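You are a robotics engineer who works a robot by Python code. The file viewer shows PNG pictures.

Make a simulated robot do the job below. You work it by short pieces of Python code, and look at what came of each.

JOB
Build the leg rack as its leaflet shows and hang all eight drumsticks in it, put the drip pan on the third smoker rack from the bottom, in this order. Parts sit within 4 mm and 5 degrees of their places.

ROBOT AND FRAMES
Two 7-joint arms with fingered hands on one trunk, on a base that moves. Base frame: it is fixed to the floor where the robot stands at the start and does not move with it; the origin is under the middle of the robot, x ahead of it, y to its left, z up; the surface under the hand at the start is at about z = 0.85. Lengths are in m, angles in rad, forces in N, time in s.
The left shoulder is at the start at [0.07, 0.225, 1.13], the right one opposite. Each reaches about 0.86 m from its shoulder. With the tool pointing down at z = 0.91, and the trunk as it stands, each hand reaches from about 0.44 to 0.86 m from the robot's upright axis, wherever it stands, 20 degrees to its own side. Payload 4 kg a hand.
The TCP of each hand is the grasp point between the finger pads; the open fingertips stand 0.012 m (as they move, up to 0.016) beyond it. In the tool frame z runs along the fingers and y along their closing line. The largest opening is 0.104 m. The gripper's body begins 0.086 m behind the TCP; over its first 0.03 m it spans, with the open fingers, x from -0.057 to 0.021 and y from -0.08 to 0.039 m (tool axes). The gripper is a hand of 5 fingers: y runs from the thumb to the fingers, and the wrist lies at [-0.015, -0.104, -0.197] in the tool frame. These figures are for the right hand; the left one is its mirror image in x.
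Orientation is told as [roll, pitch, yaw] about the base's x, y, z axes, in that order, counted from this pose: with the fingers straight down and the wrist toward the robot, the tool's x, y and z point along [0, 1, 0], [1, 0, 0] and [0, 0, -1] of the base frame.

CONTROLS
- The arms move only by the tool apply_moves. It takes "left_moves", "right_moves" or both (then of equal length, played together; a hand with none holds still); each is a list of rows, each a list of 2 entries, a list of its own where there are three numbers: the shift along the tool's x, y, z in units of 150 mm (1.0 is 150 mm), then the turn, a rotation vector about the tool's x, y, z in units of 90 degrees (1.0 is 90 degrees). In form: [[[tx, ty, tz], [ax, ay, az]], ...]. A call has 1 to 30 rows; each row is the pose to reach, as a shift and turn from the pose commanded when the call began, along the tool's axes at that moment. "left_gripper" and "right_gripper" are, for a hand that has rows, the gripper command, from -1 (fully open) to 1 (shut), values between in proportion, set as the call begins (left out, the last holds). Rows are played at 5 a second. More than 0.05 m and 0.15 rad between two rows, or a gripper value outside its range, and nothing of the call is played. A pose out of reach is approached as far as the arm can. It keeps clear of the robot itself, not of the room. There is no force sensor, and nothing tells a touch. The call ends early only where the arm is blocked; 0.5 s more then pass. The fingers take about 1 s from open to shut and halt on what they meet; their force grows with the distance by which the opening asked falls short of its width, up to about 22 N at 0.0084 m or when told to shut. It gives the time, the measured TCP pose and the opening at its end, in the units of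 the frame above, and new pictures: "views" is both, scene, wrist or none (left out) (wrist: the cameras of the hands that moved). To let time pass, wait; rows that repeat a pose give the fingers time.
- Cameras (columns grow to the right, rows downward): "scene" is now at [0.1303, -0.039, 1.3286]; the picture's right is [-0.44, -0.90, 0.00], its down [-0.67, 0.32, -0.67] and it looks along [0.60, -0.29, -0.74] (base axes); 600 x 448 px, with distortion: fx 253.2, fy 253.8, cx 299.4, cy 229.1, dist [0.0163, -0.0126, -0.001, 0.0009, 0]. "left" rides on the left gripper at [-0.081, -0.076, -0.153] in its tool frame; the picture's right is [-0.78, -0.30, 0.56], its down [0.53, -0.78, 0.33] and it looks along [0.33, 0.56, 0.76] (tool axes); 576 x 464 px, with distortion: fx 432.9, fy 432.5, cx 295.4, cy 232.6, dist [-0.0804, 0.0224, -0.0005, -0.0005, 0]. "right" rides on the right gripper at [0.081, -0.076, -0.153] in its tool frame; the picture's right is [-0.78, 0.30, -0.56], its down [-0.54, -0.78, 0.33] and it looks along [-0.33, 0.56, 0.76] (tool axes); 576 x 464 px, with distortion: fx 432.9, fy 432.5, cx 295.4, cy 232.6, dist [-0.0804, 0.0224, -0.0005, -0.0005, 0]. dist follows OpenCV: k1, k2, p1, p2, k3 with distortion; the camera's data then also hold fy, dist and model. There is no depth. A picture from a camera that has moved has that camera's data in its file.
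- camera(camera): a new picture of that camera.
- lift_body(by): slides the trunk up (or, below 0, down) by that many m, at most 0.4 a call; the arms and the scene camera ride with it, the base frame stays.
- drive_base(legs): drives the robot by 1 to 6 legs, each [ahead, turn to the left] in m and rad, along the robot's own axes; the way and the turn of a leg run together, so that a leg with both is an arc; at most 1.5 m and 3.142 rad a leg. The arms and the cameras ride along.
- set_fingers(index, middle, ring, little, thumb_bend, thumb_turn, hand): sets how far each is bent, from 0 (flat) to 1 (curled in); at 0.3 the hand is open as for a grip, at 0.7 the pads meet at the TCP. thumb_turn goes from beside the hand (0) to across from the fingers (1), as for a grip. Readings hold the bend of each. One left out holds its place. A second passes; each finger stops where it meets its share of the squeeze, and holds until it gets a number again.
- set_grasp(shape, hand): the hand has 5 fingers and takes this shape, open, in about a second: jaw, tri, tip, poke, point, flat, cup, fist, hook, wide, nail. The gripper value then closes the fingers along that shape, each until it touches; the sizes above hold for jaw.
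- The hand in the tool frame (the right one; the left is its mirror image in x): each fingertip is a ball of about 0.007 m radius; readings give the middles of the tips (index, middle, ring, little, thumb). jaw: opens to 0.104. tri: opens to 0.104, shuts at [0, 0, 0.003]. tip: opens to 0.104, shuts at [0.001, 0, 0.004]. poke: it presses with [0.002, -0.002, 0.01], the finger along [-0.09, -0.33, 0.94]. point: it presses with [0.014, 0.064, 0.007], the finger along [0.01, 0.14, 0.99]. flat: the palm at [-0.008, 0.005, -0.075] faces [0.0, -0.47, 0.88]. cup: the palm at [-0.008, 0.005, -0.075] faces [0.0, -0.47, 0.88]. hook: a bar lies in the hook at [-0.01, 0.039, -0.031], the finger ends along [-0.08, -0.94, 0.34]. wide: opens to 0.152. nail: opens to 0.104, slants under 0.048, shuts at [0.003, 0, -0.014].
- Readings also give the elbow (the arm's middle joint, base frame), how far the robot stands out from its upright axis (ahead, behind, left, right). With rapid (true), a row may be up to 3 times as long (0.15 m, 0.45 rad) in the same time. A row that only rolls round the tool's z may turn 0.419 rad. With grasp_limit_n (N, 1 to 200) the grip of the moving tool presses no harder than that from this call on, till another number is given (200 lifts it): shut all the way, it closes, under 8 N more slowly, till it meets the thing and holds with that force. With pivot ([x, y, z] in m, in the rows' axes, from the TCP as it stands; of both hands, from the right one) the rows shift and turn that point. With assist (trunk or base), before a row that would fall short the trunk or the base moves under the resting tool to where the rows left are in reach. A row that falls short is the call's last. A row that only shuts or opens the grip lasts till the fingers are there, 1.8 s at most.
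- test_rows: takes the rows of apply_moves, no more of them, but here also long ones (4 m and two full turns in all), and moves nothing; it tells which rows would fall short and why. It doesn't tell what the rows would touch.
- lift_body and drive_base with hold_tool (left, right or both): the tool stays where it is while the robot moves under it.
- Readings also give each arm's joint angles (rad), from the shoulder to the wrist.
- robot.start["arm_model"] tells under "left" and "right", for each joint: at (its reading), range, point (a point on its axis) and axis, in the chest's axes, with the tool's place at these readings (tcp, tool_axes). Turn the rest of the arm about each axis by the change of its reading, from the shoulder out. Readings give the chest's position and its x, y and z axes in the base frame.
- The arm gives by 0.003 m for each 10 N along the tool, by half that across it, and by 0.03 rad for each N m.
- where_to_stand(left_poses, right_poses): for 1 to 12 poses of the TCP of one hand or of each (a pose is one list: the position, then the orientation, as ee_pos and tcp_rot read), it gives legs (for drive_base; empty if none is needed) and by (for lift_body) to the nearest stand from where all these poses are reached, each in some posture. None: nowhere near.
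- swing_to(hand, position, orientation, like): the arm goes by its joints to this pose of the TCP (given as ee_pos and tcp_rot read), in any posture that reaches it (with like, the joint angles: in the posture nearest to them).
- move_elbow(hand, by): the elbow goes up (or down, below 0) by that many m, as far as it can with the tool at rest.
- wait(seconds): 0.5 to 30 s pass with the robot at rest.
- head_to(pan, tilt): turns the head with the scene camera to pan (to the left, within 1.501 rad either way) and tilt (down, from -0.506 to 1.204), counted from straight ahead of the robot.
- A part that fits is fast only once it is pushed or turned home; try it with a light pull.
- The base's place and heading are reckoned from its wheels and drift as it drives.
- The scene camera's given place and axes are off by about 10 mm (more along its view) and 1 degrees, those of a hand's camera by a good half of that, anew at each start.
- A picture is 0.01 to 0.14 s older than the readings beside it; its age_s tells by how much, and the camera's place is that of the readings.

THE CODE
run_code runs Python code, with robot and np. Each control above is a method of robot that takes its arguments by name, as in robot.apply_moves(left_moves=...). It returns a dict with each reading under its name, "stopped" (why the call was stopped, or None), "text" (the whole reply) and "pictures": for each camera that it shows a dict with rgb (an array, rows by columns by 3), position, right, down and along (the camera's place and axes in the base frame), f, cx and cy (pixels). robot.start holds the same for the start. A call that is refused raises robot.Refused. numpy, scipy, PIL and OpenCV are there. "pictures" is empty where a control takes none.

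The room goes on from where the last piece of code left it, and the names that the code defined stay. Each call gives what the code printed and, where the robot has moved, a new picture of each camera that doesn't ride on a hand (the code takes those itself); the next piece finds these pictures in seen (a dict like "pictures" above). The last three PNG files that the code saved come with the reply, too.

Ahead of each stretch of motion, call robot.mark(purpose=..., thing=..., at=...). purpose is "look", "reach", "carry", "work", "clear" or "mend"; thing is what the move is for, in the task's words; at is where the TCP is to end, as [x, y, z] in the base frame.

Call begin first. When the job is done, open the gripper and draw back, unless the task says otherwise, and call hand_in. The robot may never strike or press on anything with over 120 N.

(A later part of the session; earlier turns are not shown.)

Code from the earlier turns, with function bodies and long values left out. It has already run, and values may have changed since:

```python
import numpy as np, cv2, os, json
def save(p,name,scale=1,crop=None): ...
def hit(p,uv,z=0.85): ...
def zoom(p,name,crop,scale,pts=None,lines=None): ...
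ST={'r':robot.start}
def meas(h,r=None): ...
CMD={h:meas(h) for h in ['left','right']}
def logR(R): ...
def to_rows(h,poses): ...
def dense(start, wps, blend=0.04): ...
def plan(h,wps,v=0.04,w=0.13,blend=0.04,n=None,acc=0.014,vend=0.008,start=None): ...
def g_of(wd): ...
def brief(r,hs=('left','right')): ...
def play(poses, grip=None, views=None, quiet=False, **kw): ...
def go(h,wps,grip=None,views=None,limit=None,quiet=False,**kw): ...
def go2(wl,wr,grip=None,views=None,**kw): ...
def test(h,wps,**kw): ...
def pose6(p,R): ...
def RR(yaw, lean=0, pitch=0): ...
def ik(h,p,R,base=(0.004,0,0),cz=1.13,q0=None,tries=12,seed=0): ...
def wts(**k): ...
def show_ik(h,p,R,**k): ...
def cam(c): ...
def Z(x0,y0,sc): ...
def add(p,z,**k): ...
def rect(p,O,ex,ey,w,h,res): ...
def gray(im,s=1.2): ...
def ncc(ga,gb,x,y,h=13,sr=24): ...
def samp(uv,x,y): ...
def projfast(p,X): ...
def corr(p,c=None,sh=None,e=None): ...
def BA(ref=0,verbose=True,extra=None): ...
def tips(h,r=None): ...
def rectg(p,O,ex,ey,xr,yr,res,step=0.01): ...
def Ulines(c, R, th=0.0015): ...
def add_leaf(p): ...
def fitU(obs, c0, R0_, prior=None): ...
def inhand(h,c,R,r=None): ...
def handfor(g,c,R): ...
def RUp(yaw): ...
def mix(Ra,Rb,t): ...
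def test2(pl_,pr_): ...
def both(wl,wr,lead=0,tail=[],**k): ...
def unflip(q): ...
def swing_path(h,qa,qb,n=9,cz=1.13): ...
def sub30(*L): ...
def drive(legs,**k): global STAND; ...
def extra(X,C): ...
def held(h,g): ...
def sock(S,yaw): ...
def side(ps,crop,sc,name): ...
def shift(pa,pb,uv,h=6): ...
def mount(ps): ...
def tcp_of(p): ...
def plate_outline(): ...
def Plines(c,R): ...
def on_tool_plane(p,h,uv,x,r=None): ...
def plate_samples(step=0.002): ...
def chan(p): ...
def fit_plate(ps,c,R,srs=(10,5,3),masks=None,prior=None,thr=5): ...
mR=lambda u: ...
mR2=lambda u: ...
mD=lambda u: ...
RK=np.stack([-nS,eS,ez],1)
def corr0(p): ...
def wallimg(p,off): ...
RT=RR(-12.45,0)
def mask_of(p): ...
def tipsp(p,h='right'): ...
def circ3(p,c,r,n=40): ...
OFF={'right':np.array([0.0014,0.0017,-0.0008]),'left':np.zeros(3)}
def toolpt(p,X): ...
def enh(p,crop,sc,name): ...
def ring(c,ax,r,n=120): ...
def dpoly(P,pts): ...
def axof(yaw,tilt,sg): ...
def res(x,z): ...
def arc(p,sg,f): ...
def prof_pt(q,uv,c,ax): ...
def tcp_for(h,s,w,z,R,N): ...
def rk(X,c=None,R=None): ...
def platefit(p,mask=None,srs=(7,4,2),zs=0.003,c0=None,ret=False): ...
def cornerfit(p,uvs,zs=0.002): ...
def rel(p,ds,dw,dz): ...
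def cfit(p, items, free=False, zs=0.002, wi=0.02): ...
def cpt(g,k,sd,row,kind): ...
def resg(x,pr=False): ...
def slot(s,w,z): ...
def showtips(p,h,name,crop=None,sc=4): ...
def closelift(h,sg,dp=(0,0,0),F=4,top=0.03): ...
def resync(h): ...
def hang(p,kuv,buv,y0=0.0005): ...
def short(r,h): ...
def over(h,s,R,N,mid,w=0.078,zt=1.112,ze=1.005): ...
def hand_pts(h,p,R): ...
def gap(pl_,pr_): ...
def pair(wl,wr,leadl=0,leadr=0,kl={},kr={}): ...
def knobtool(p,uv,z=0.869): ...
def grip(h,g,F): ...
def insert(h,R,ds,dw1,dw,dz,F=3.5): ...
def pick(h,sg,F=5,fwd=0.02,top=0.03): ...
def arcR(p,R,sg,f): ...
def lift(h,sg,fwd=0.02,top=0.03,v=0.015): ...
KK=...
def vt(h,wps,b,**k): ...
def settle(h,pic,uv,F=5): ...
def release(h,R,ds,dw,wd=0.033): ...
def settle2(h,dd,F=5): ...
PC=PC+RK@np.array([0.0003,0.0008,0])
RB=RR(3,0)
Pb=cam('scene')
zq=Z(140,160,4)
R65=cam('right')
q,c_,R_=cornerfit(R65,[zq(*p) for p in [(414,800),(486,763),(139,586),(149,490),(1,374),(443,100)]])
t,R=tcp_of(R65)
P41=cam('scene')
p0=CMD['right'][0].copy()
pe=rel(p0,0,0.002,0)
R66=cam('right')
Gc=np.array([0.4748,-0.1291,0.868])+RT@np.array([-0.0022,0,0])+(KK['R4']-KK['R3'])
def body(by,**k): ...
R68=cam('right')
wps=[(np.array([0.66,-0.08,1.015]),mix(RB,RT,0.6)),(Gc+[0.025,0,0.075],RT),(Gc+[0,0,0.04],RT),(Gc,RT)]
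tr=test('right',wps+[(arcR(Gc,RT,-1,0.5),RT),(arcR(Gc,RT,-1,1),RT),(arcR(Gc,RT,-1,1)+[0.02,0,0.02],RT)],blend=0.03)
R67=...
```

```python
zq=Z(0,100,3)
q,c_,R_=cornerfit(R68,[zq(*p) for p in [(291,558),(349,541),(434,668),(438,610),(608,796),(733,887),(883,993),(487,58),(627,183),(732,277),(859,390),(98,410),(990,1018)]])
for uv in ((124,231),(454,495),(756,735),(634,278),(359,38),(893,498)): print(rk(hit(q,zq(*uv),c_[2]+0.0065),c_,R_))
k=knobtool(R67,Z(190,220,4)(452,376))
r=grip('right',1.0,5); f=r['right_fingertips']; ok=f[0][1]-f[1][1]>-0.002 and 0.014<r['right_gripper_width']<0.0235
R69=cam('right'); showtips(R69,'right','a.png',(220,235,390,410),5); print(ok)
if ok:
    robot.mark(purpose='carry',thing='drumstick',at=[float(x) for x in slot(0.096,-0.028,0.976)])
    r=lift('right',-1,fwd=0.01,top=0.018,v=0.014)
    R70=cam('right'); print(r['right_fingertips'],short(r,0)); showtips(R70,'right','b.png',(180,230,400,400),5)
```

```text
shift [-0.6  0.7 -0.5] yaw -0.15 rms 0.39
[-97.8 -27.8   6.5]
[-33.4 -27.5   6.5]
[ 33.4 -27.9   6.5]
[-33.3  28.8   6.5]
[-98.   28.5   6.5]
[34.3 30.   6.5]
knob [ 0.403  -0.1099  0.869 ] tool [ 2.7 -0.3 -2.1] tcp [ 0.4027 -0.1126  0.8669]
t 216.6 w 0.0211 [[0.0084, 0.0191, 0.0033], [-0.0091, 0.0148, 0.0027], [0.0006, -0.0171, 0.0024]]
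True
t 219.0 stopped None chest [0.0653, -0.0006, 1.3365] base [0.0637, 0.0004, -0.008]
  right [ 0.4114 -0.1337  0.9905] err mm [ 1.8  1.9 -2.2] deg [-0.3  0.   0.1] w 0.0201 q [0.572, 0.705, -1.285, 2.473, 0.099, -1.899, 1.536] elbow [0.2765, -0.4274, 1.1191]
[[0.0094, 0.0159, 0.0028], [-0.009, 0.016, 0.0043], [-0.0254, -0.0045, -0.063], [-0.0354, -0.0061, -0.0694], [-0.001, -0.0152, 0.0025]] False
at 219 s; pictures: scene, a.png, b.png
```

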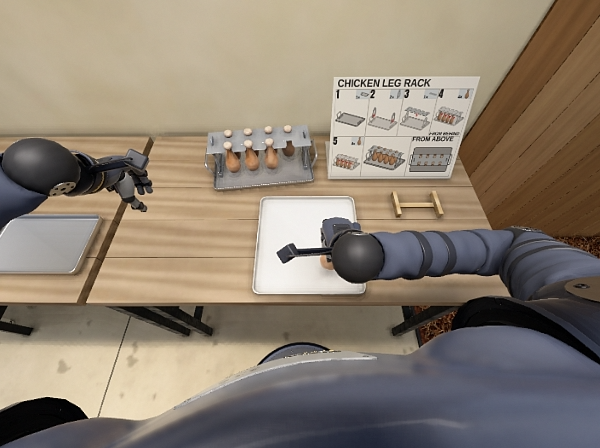

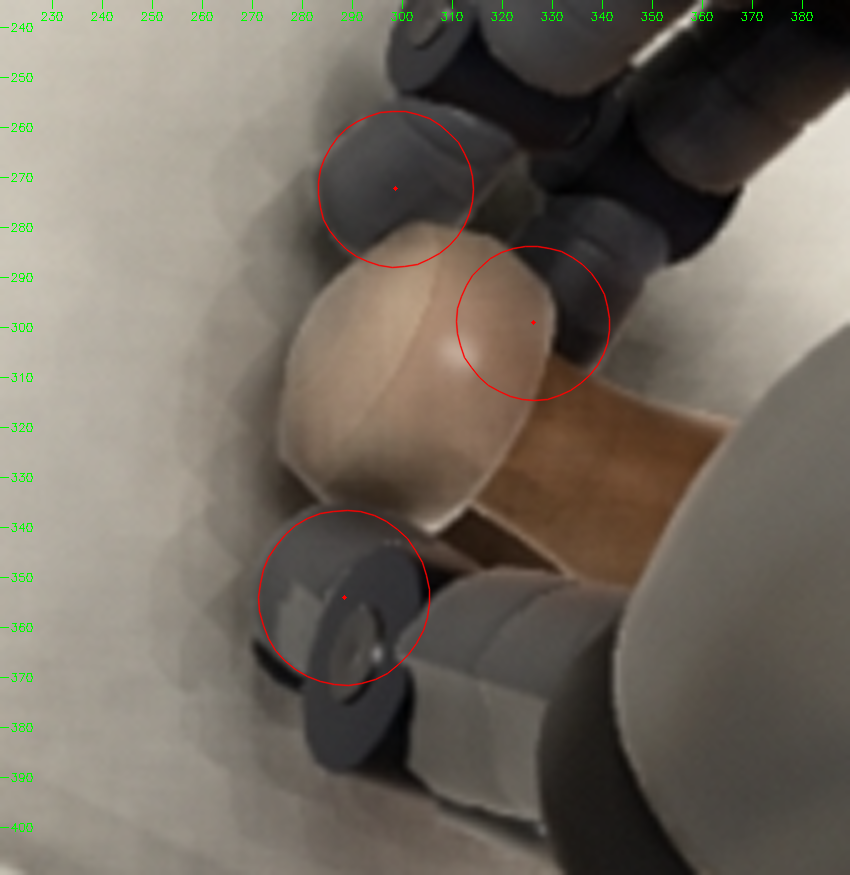

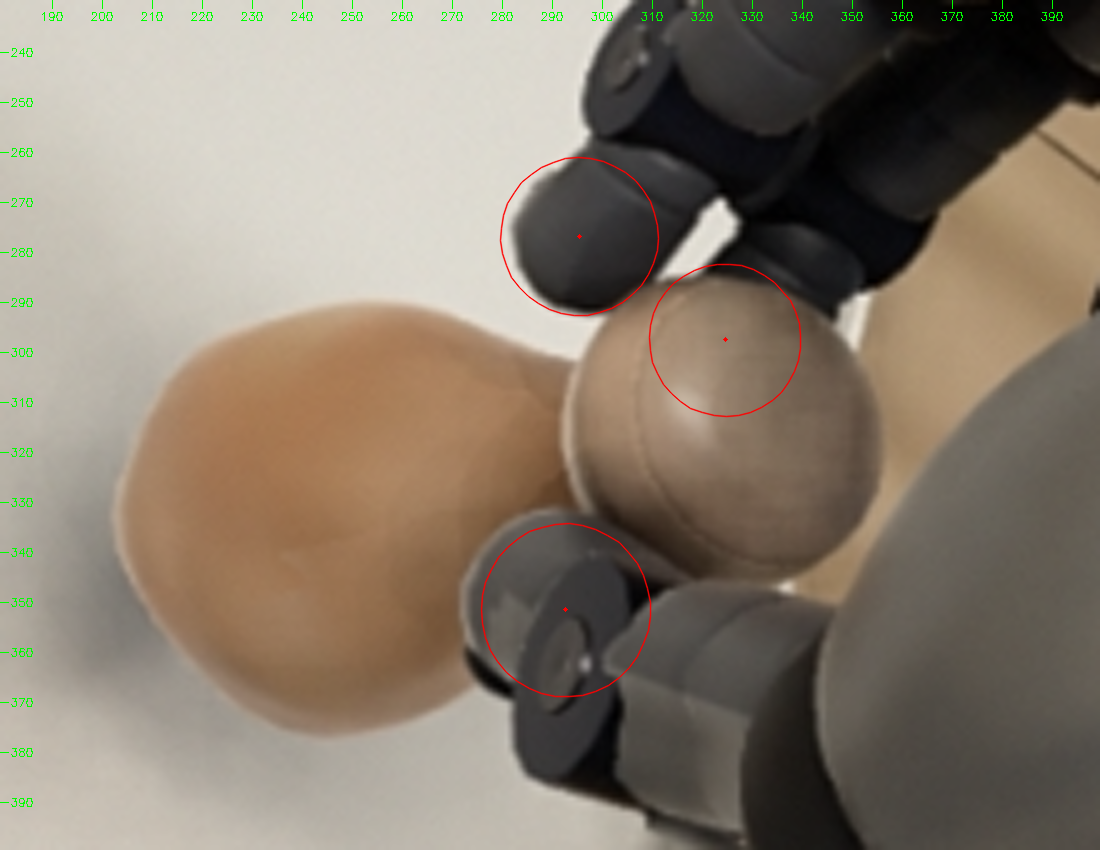

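```python
z5=Z(180,230,5)
K,u,N8=hang(R70,z5(723,428),z5(340,518),y0=0.0015)
OFF['right']=np.array([0.0005,0.002,-0.002]); s0=0.096; p0=CMD['right'][0]; RB=RR(-2,0)
wps=[(p0+[0.06,0.005,0.018],RT),(tcp_for('right',s0,-0.086,1.005,RB,N8*[1,1,0]),RB)]
tr=test('right',wps+[(tcp_for('right',s0,-0.062,0.975,RB,N8*[1,1,0]),RB),(tcp_for('right',s0,-0.022,0.975,RB,N8*[1,1,0]),RB)],v=0.03,blend=0.04)
if 'every row' in tr['text']:
    r=go('right',wps,v=0.033,blend=0.04,limit=3)
    R71=cam('right'); P42=cam('scene'); print(r['right_fingertips'],short(r,0))
    zoom(corr0(R71),'a.png',(0,30,380,394),3,lines=Plines(PC,RK))
```

```text
knob [-4.2  1.5 -7.7] body [-6.3  7.1 68. ] tilt x,y [-1.6  4.2] neck [-4.7  3.  12.7]
right 16 rows: every row is in reach
right fingertips at the last pose, as now bent (base frame): [[0.844, -0.108, 0.972], [0.843, -0.126, 0.971], [0.822, -0.141, 1.038], [0.82, -0.152, 1.044], [0.812, -0.116, 0.973]]
t 222.1 stopped None chest [0.0658, -0.0004, 1.335] base [0.0637, 0.0004, -0.008]
  right [ 0.764  -0.1098  1.0032] err mm [ 0.7  3.2 -3.8] deg [-0.3  0.1 -0.3] w 0.0161 q [1.052, 0.311, -1.068, 1.187, 0.529, -1.201, 0.824] elbow [0.4186, -0.3106, 1.1847]
[[0.0088, 0.0157, 0.0038], [-0.0086, 0.0148, 0.0047], [-0.0254, -0.0056, -0.0618], [-0.0355, -0.0062, -0.0666], [-0.0008, -0.0164, 0.0025]] False
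at 222 s; pictures: scene, a.png
```

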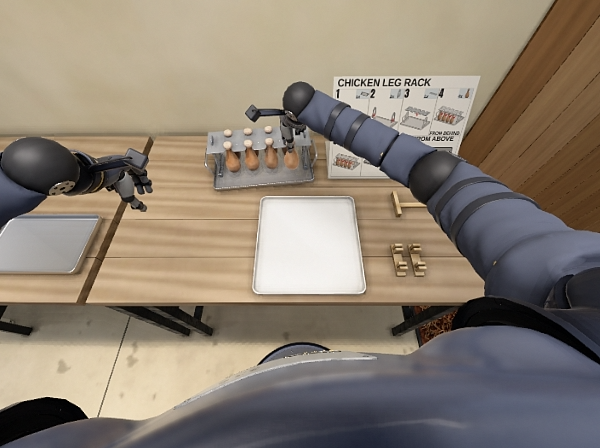

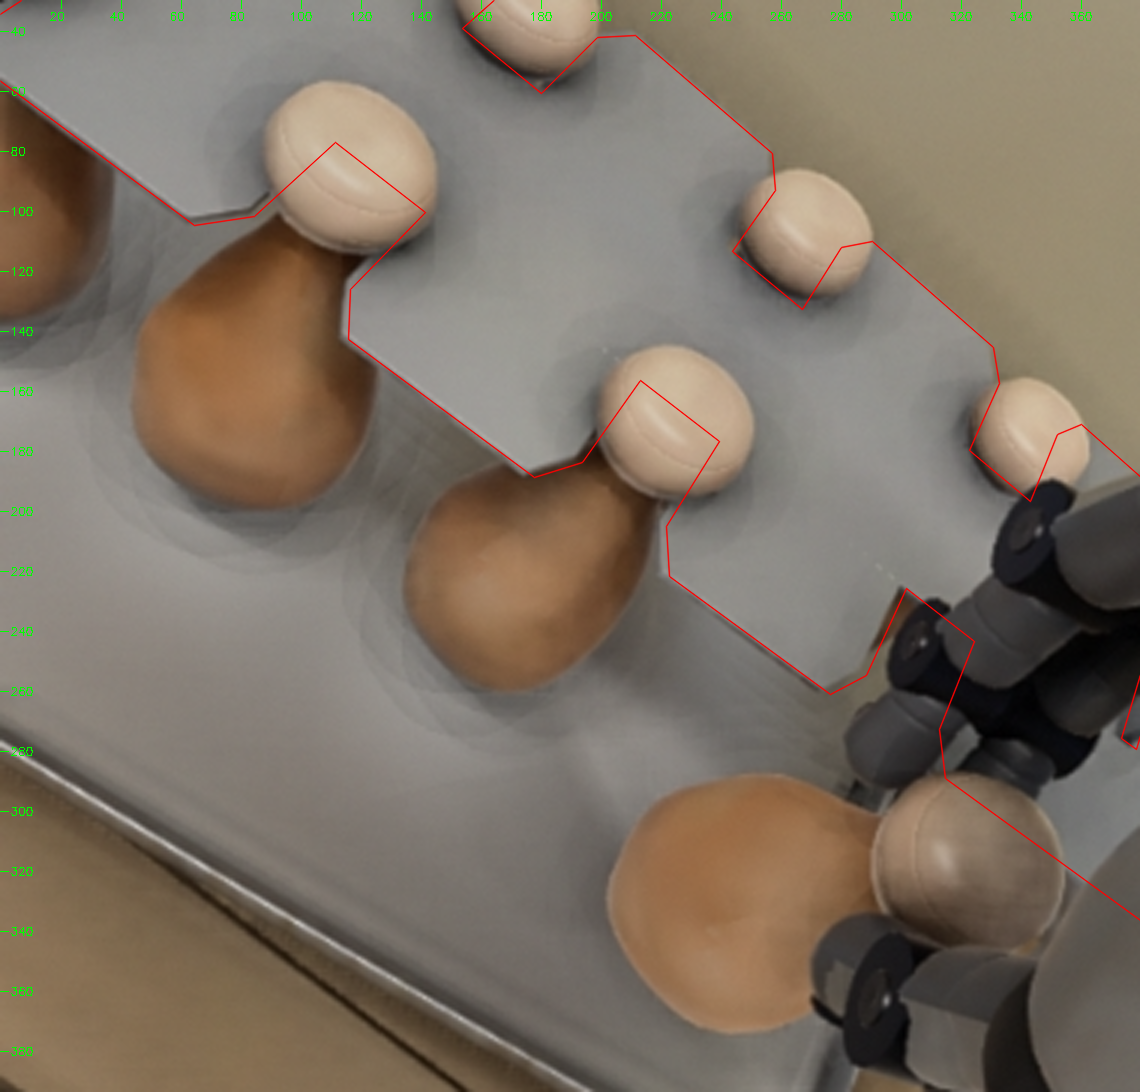

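```python
zq=Z(0,30,3)
q,cP,RP=cornerfit(R71,[zq(*p) for p in [(189,216),(250,207),(341,337),(345,283),(527,469),(661,572),(824,688),(902,586),(634,34),(771,152),(873,240),(992,345),(1080,423)]])
K,u,N8=hang(R71,zq(968,865),zq(738,903),y0=0.0005)
t,R=tcp_of(R71); print('tcp',rk(t,cP,RP),'tips',[rk(x,cP,RP) for x in tipsp(R71)[[0,1,4]]],'neck',rk(t+R@N8,cP,RP),'knob',rk(t+R@K,cP,RP))
for uv in ((351,168),(676,422),(807,233),(1032,438)): print(rk(hit(q,zq(*uv),cP[2]+0.0065),cP,RP))
```

```text
shift [-0.9  0.3  0.1] yaw -0.44 rms 0.54
knob [-4.4  0.5 -6.6] body [-5.   8.2 69. ] tilt x,y [-0.5  5.8] neck [-4.5  2.5 12.7]
tcp [ 91.5 -88.5  38.8] tips [array([ 81.8, -73.4,  35. ]), array([ 99.2, -73.2,  34.2]), array([  93.3, -104.8,   36.4])] neck [ 95.9 -85.8  26.2] knob [ 95.8 -87.7  45.5]
[-33.5 -28.    6.5]
[ 32.9 -27.7   6.5]
[33.3 31.   6.5]
[97.2 28.9  6.5]
at 222 s; pictures: none, as the robot has not moved
```

```python
R72,Pa,Pb=insert('right',RB,0.0,0.022,0.0585,-0.0262,F=3)
t,R=tcp_of(R72); n=rk(t+R@N8,cP,RP); print('neck',n,'tcp',rk(t,cP,RP))
zoom(corr0(R72),'a.png',(140,160,420,444),4,lines=Plines(cP,RP))
sh=[shift(Pa,Pb,uv) for uv in ((216,188),(312,180),(262,198))]; print(sh)
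if n[1]>-32 and np.abs(sh[0]-sh[2]).max()<0.5:
    R73=release('right',RB,0.0015,0.0025,wd=0.031)
    zoom(corr0(R73),'b.png',(140,160,420,444),4,lines=Plines(cP,RP))
```

```text
t 223.9 stopped None chest [0.0654, -0.0002, 1.3351] base [0.0637, 0.0004, -0.008]
  right [ 0.8204 -0.1151  0.9781] err mm [-1.1  3.4 -2.7] deg [-0.3  0.1 -0.3] w 0.0157 q [1.138, 0.134, -1.07, 0.717, 0.593, -0.97, 0.651] elbow [0.4376, -0.2567, 1.2083]
[[0.0088, 0.0157, 0.0038], [-0.0086, 0.0148, 0.0047], [-0.0008, -0.0164, 0.0025]] False
neck [ 96.1 -28.7   1. ] tcp [ 91.7 -31.4  13.7]
[array([0.01, 0.04]), None, array([ 0.1 , -0.01])]
t 225.4 w 0.0308 [[0.009, 0.0222, 0.0041], [-0.0095, 0.0231, 0.0037], [-0.0001, -0.0233, 0.0033]]
t 225.4 stopped None chest [0.0655, -0.0004, 1.3352] base [0.0637, 0.0004, -0.008]
  right [ 0.8258 -0.1165  0.9798] err mm [ 1.9  3.7 -1. ] deg [-0.2  0.1 -0.4] w 0.0308 q [1.147, 0.124, -1.068, 0.688, 0.597, -0.958, 0.637] elbow [0.4377, -0.2484, 1.2056]
at 225 s; pictures: scene, a.png, b.png
```

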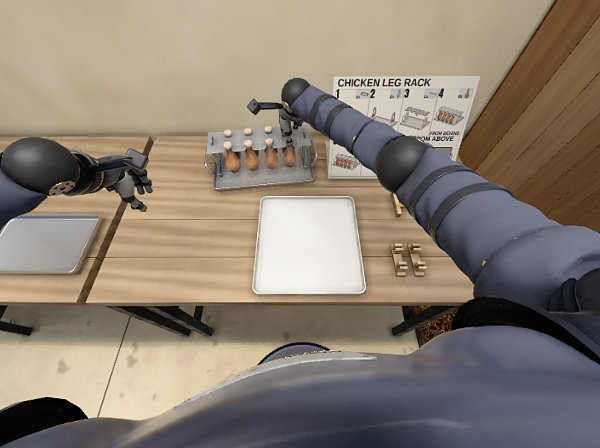

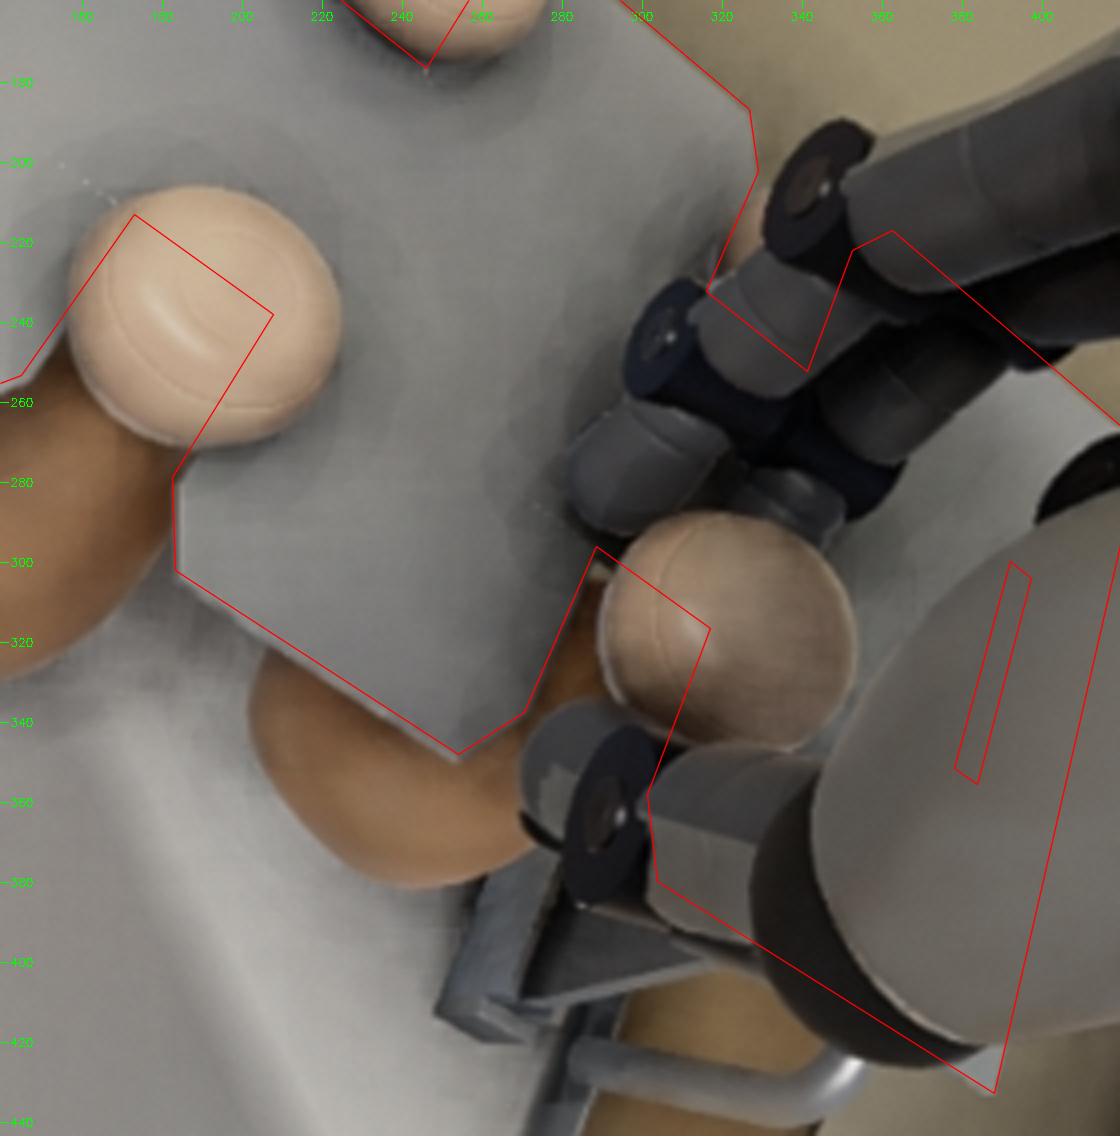

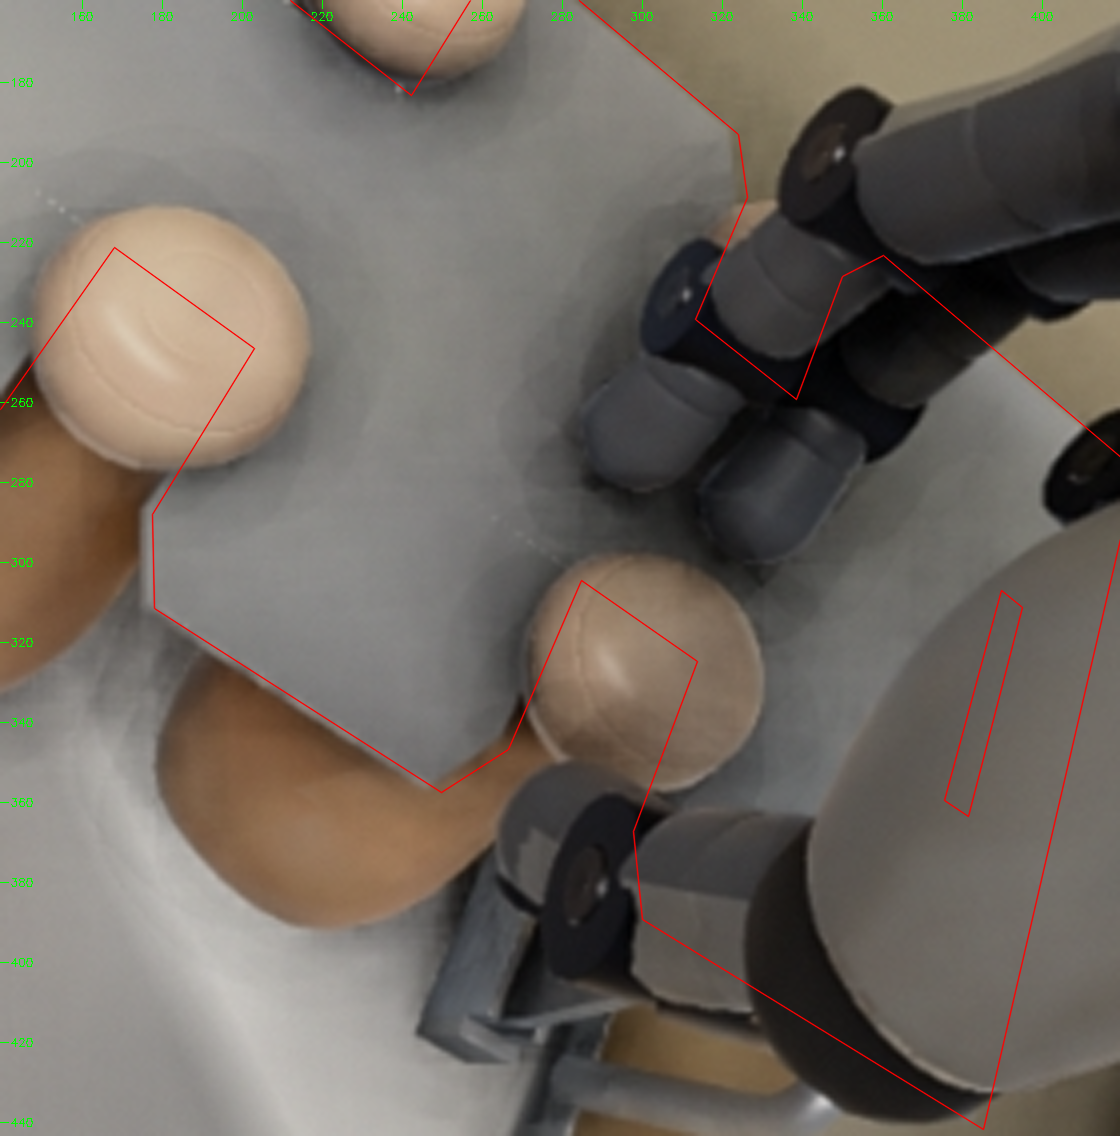

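```python
zq=Z(140,160,4)
q,c_,R_=cornerfit(R73,[zq(*p) for p in [(434,789),(503,744),(139,600),(139,508),(728,130),(398,94),(732,193)]])
print(rk(hit(q,zq(644,672),c_[2]+0.0065),c_,R_), rk(hit(q,zq(172,338),c_[2]+0.0065),c_,R_))
ok=rk(hit(q,zq(644,672),c_[2]+0.0065),c_,R_)[1]>-30
if ok:
    p0=CMD['right'][0]
    r=go('right',[(rel(p0,0,-0.002,0.035),RB),(rel(p0,0.005,-0.02,0.07),RB)],v=0.03,blend=0.02,vend=0.015)
    R74=cam('right'); zoom(corr0(R74),'a.png',(0,60,400,420),3,lines=Plines(PC,RK))
```

```text
shift [-2.2  0.1 -0.8] yaw -0.17 rms 0.72
[ 97.  -28.3   6.5] [ 33.5 -27.6   6.5]
t 226.9 stopped None chest [0.0645, -0.0004, 1.3329] base [0.0637, 0.0004, -0.008]
  right [ 0.8037 -0.1207  1.0481] err mm [ 0.2  2.6 -2.7] deg [-0.5  0.  -0.4] w 0.0308 q [1.185, 0.255, -1.068, 1.0, 0.627, -1.175, 0.714] elbow [0.4379, -0.2934, 1.2237]
at 227 s; pictures: scene, a.png
```

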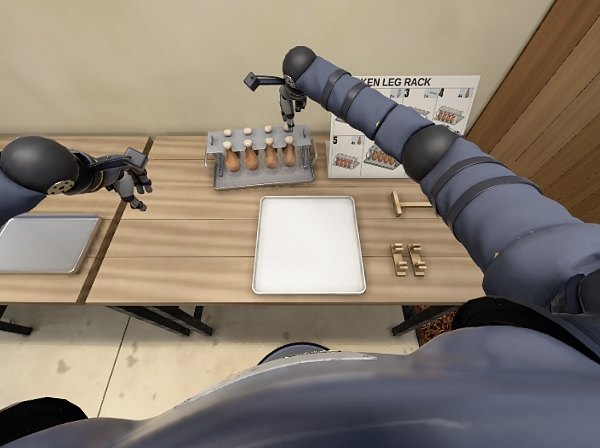

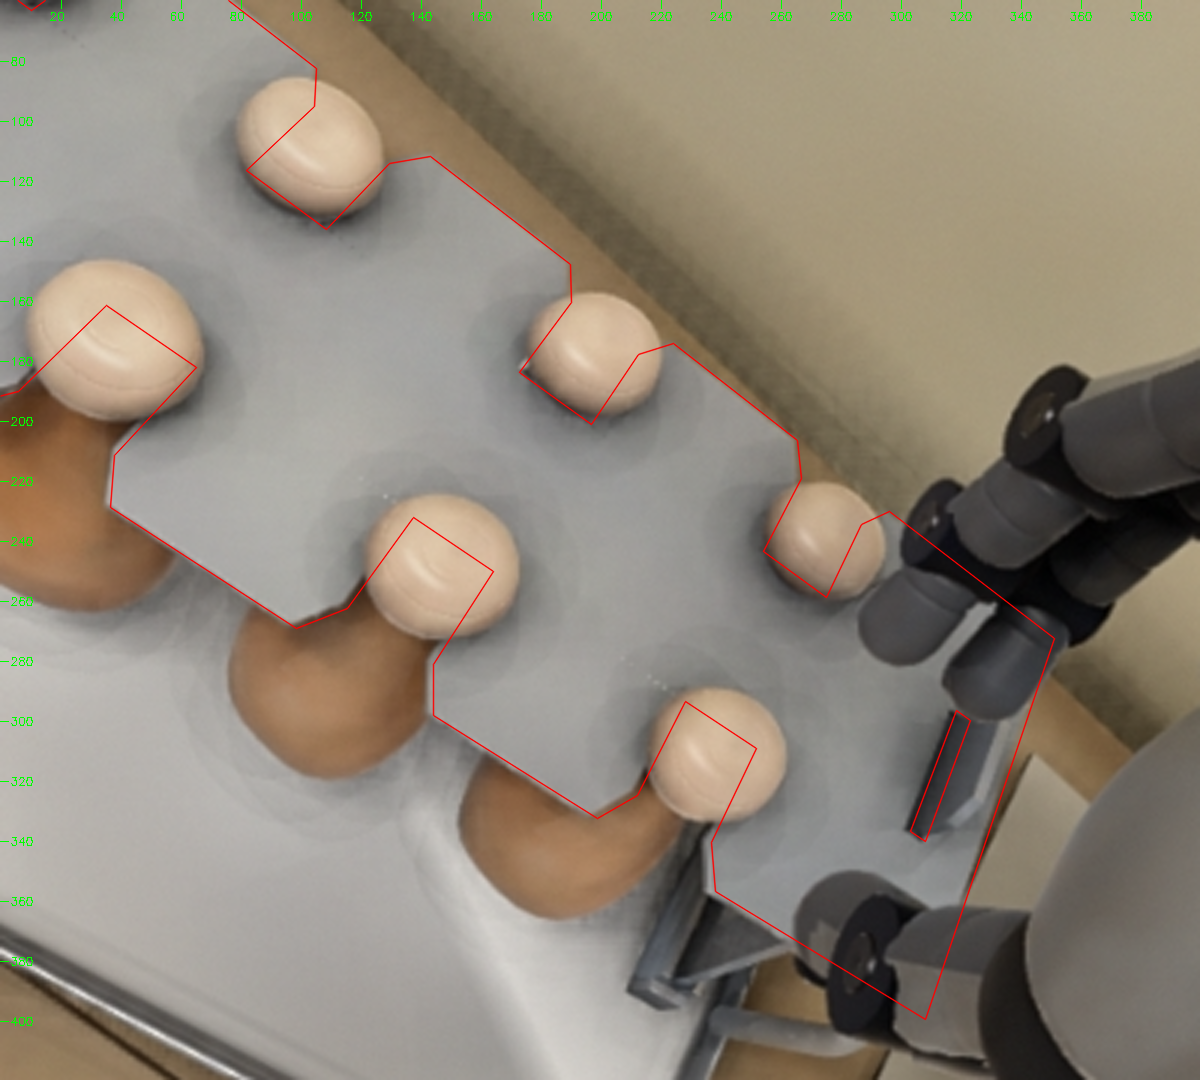

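```python
zq=Z(0,60,3)
q,c_,R_=cornerfit(R74,[zq(*p) for p in [(105,507),(110,455),(292,626),(344,606),(427,715),(427,663),(591,817),(634,794),(707,893),(704,843),(314,68),(428,156),(568,265),(672,345),(795,441),(887,512)]])
for uv in ((116,340),(442,566),(718,754),(310,147),(595,353),(825,541)): print(rk(hit(q,zq(*uv),c_[2]+0.0065),c_,R_))
enh(R74,(160,140,300,275),8,'a.png')
```

```text
shift [-0.5 -0.  -0.5] yaw -0.28 rms 0.37
[-33.7 -27.2   6.5]
[ 32.7 -27.5   6.5]
[ 96.7 -27.8   6.5]
[-34.1  29.    6.5]
[33.2 31.2  6.5]
[97.1 28.3  6.5]
at 227 s; pictures: a.png
```

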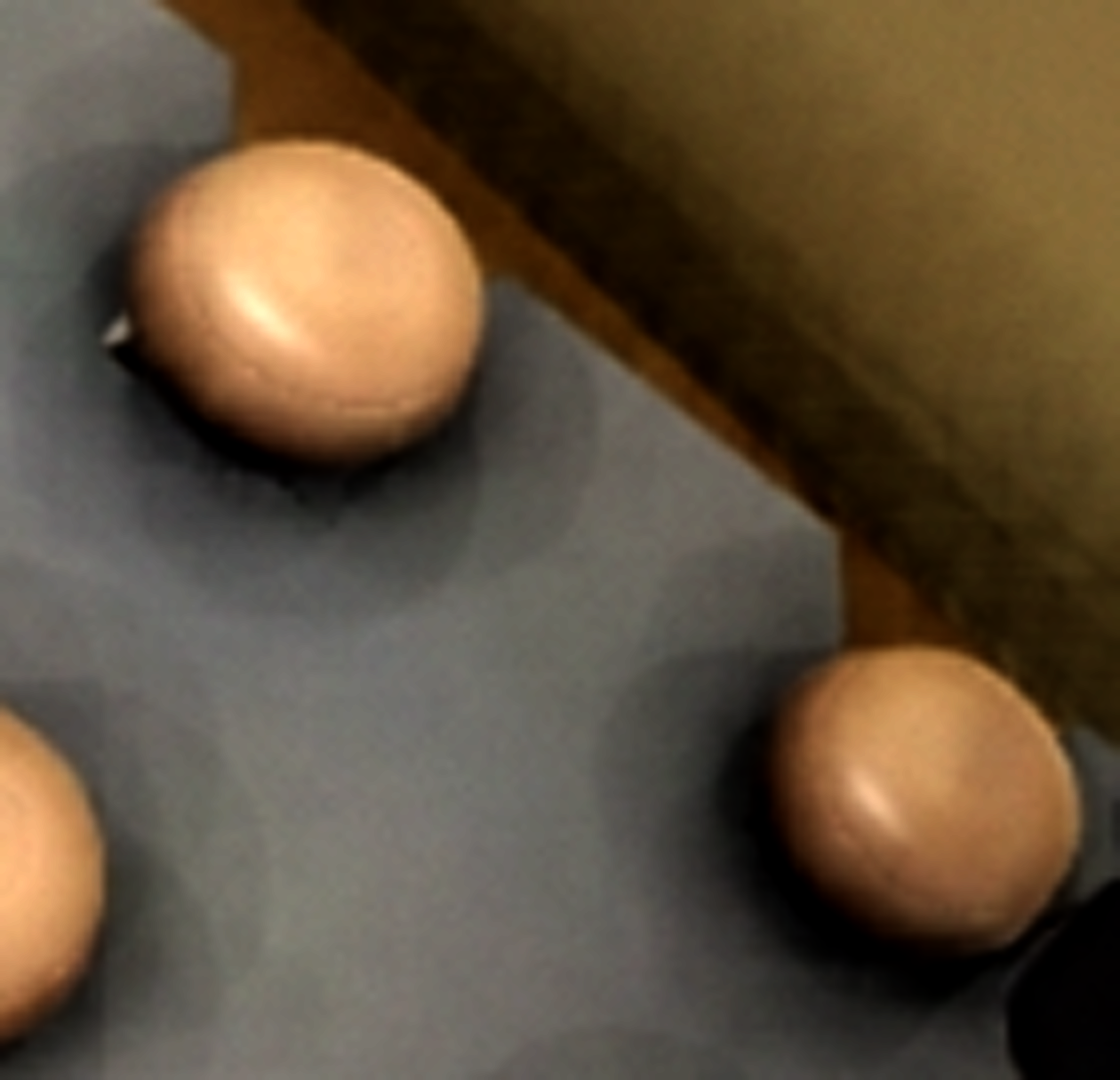

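```python
RC_=RR(-5.4,0)
robot.mark(purpose='mend',thing='drumstick',at=[float(x) for x in slot(0.033,0.022,0.976)])
e0={h:meas(h)[0]-CMD[h][0] for h in CMD}
r=drive([[0.07,0.0]])
for h in CMD: CMD[h]=(meas(h)[0]-e0[h],CMD[h][1])
OFF['right']=np.array([0.0005,0.003,-0.002])
pT=slot(0.033,0.0285,1.004)-OFF['right']
tr=test('right',[(pT,RC_),(pT-[0,0,0.028],RC_)])
if 'every row' in tr['text']:
    r=go('right',[(pT+[0,0,0.015],RC_),(pT,RC_)],v=0.025,blend=0.015)
    R75=cam('right'); zoom(corr0(R75),'a.png',(40,120,400,464),3,lines=Plines(PC,RK))
```

```text
t 228.5 stopped None chest [0.1407, -0.0002, 1.3328] base [0.1347, -0.0017, -0.01]
  left [0.6559 0.245  1.0785] err mm [ 4.4  8.1 -1.5] deg [0.2 0.7 0.2] w 0.0331 q [1.189, 1.107, -1.306, 2.126, 0.829, -1.262, 1.084] elbow [0.3642, 0.5104, 1.2751]
  right [ 0.8799 -0.1227  1.0428] err mm [ 5.7  4.2 -8. ] deg [-0.2  0.5  0.3] w 0.0307 q [1.185, 0.257, -1.065, 0.998, 0.635, -1.171, 0.702] elbow [0.5078, -0.2969, 1.2212]
[]
right 5 rows: every row is in reach
right fingertips at the last pose, as now bent (base frame): [[0.903, -0.057, 0.976], [0.902, -0.075, 0.976], [0.871, -0.088, 1.036], [0.868, -0.099, 1.041], [0.857, -0.062, 0.977]]
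t 229.9 stopped None chest [0.1327, -0.0009, 1.3332] base [0.1343, -0.0017, -0.01]
  right [ 0.8793 -0.0635  1.0087] err mm [-6.7  3.4  2.7] deg [-0.2  0.1  0.2] w 0.0307 q [1.175, 0.065, -1.094, 0.778, 0.531, -1.101, 0.806] elbow [0.5081, -0.2299, 1.2155]
at 230 s; pictures: scene, a.png
```

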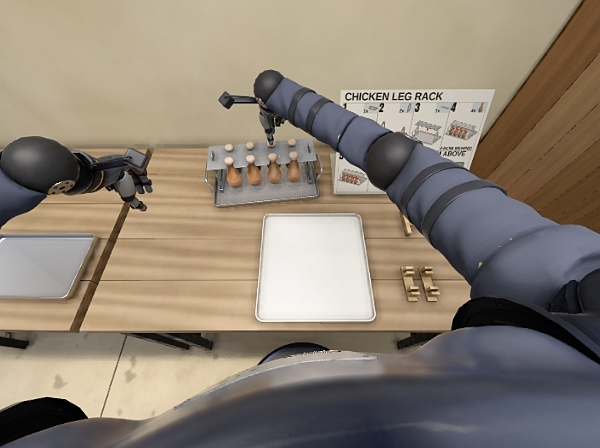

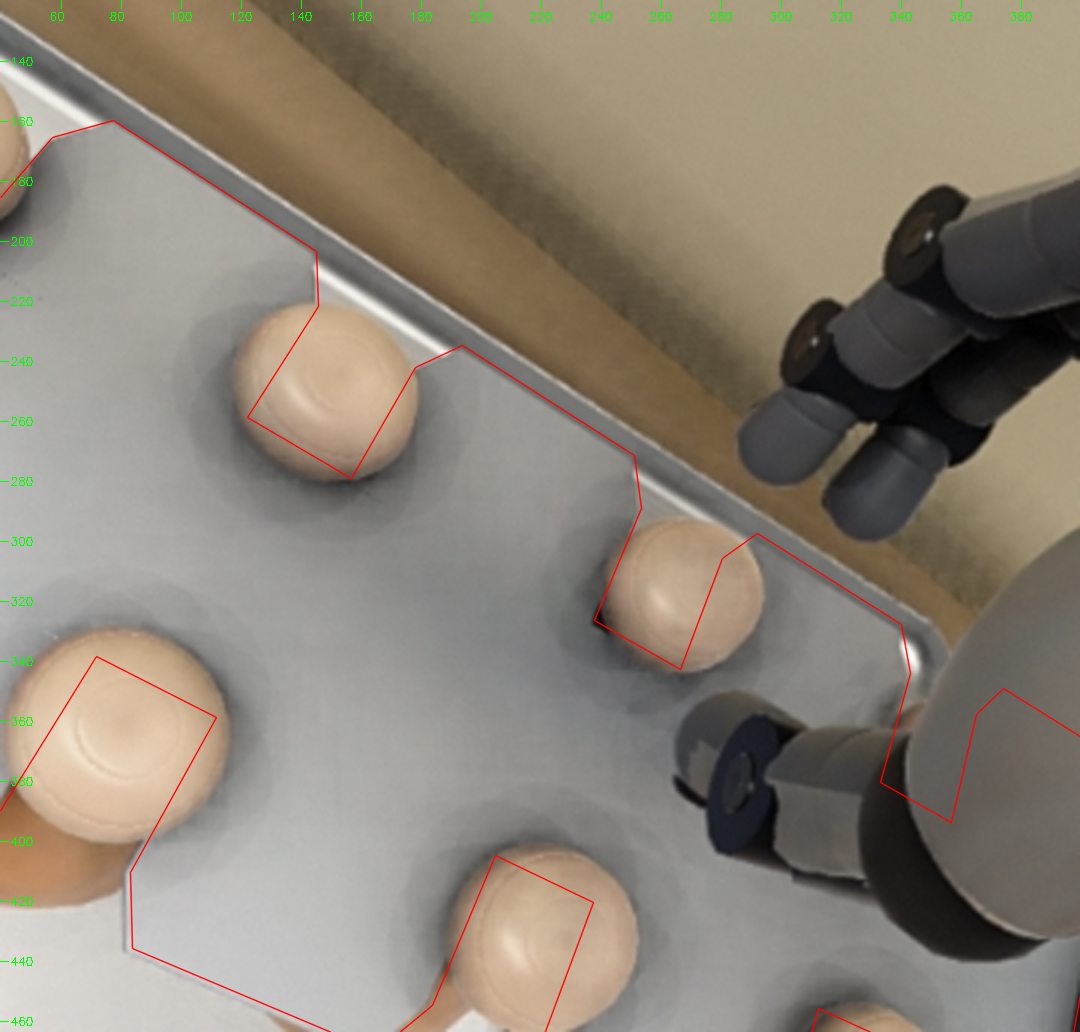

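```python
zq=Z(40,120,3)
q,cP,RP=cornerfit(R75,[zq(*p) for p in [(113,121),(315,252),(461,346),(634,457),(758,534),(902,624),(593,620),(128,872),(127,950),(640,510)]])
t,R=tcp_of(R75); T=[rk(x,cP,RP) for x in tipsp(R75)[[0,1,4]]]; print('tcp',rk(t,cP,RP),'tips',T)
for uv in ((326,392),(682,596),(118,736),(543,941)): print(rk(hit(q,zq(*uv),cP[2]+0.0065),cP,RP))
```

```text
shift [-0.2 -0.3  0.2] yaw -0.12 rms 0.34
tcp [32.9 21.9 44. ] tips [array([23.8, 44. , 39.9]), array([42.3, 45. , 40.3]), array([33.1, -1.4, 40.8])]
[-33.5  27.4   6.5]
[33.5 29.1  6.5]
[-33.5 -28.4   6.5]
[ 32.7 -28.7   6.5]
at 230 s; pictures: none, as the robot has not moved
```

```python
pA=CMD['right'][0].copy()
ps=plan('right',[(rel(pA,-0.0003,0.0068,-0.008),RC_),(rel(pA,-0.0003,0.0068,-0.0305),RC_)],v=0.014,blend=0.008,vend=0.006)
ps+=[(rel(pA,-0.0005,0.004,-0.031),RC_),(rel(pA,-0.0005,0.0008,-0.031),RC_)]
r=play({'right':ps})
R76=cam('right'); zoom(corr0(R76),'a.png',(140,180,420,464),4,lines=Plines(cP,RP))
t,R=tcp_of(R76); print('tcp',rk(t,cP,RP),'tips',[rk(x,cP,RP) for x in tipsp(R76)[[0,1,4]]])
```

```text
t 231.4 stopped None chest [0.134, -0.0006, 1.3335] base [0.1343, -0.0017, -0.01]
  right [ 0.8804 -0.0628  0.9778] err mm [-6.5  3.7  2.8] deg [-0.2  0.   0.2] w 0.0308 q [1.143, 0.033, -1.098, 0.698, 0.506, -1.026, 0.803] elbow [0.5082, -0.222, 1.2054]
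tcp [32.8 22.8 11.8] tips [array([23.5, 45. ,  7.8]), array([42.3, 45.9,  8.2]), array([33. , -0.5,  8.5])]
at 231 s; pictures: scene, a.png
```

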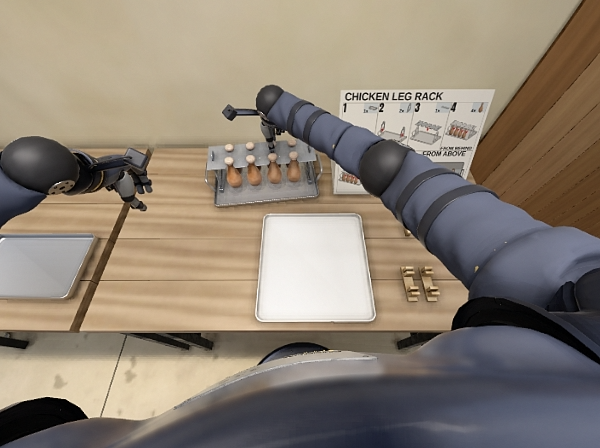

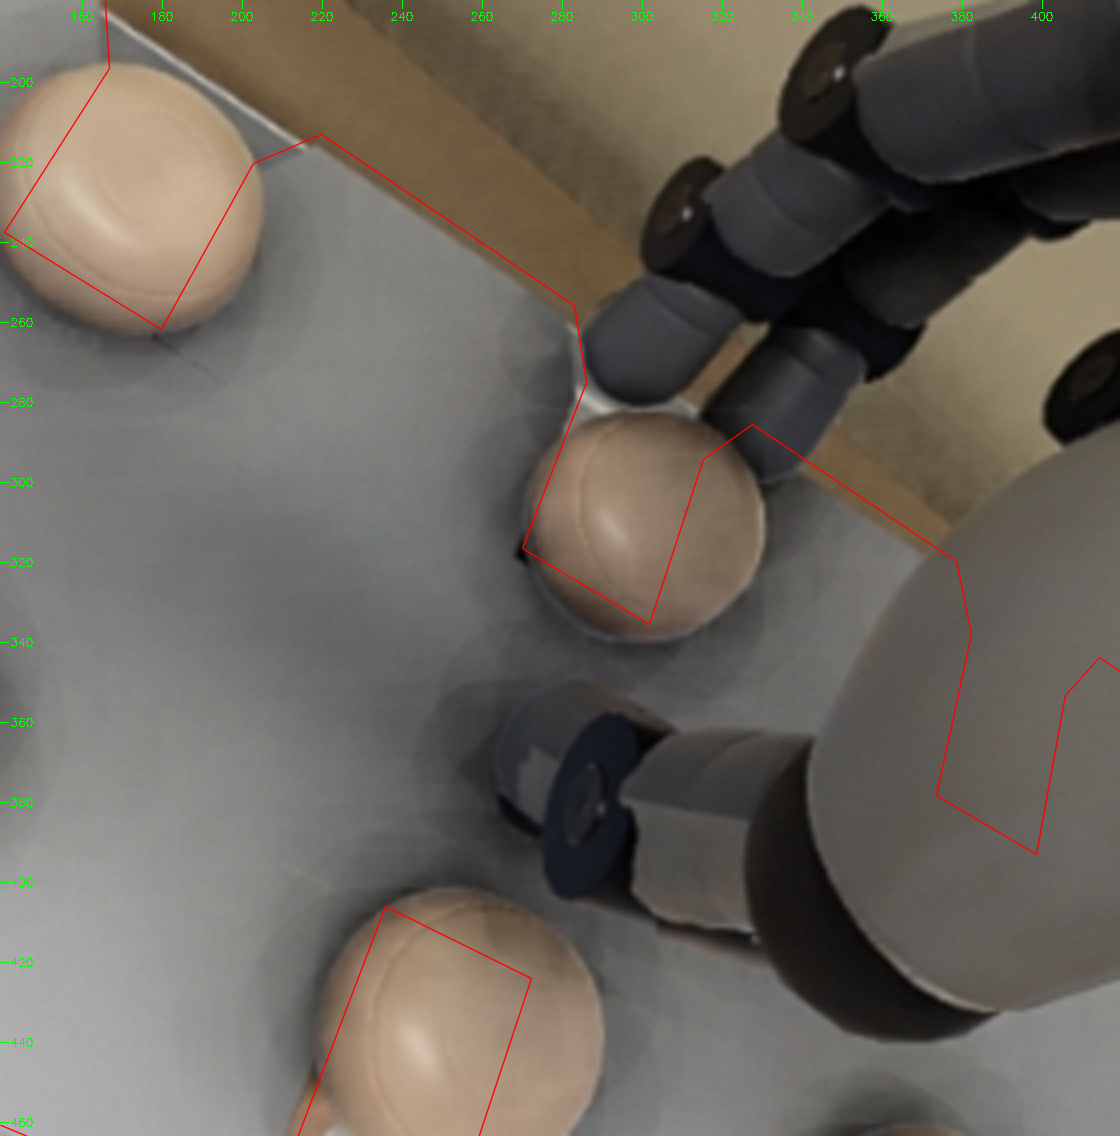

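```python
zq=Z(140,180,4)
q,c_,R_=cornerfit(R76,[zq(*p) for p in [(314,147),(567,320),(513,558),(152,340),(577,396)]])
for uv in ((644,526),(128,199),(461,1030)): print(rk(hit(q,zq(*uv),c_[2]+0.0065),c_,R_))
print([rk(x,c_,R_) for x in tipsp(R76)[[0,1,4]]])
```

```text
shift [-0.2 -1.4 -1.2] yaw -0.43 rms 0.34
[33.5 28.8  6.5]
[-33.1  28.6   6.5]
[ 32.8 -26.9   6.5]
[array([23.2, 46.2,  9.3]), array([42. , 47.2,  9.6]), array([33. ,  0.7, 10. ])]
at 231 s; pictures: none, as the robot has not moved
```

```python
resync('right'); resync('left')
p0=CMD['right'][0]
wps=[(rel(p0,0,0.004,0.05),RC_),(np.array([0.74,-0.13,1.06]),RR(0)),(np.array([0.58,-0.22,1.06]),RR(5))]
tr=test('right',wps,blend=0.03)
if 'every row' in tr['text']:
    robot.mark(purpose='clear',thing='leg rack',at=[0.58,-0.22,1.06])
    ps=[(rel(p0,0,0.003,0.003),RC_)]; ps+=plan('right',wps,blend=0.03,start=ps[0])
    r=play({'right':ps})
    P43=cam('scene'); R77=cam('right'); zoom(corr0(P43),'a.png',(190,120,340,220),8)
    robot.mark(purpose='look',thing='smoker',at=[0.58,-0.22,1.06])
    r=robot.head_to(pan=1.35,tilt=0.55); ST['r']=r; P44=cam('scene'); save(P44,'b.png',2)
```

```text
resync [ 0.8869 -0.0665  0.975 ] -> [ 0.881  -0.0665  0.9789]
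resync [0.6577 0.2407 1.0765] -> [0.6506 0.24   1.0802]
right 13 rows: every row is in reach
right fingertips at the last pose, as now bent (base frame): [[0.603, -0.206, 1.055], [0.604, -0.224, 1.055], [0.576, -0.243, 1.115], [0.575, -0.254, 1.12], [0.558, -0.22, 1.056]]
t 235.1 stopped None chest [0.1337, -0.0009, 1.333] base [0.1343, -0.0017, -0.01]
  right [ 0.5805 -0.2183  1.0601] err mm [0.5 1.7 0.1] deg [-0.2  0.2  0.1] w 0.0305 q [0.768, 1.077, -0.963, 2.34, 0.679, -1.386, 1.038] elbow [0.3277, -0.5085, 1.2192]
at 237 s; pictures: scene, a.png, b.png
```

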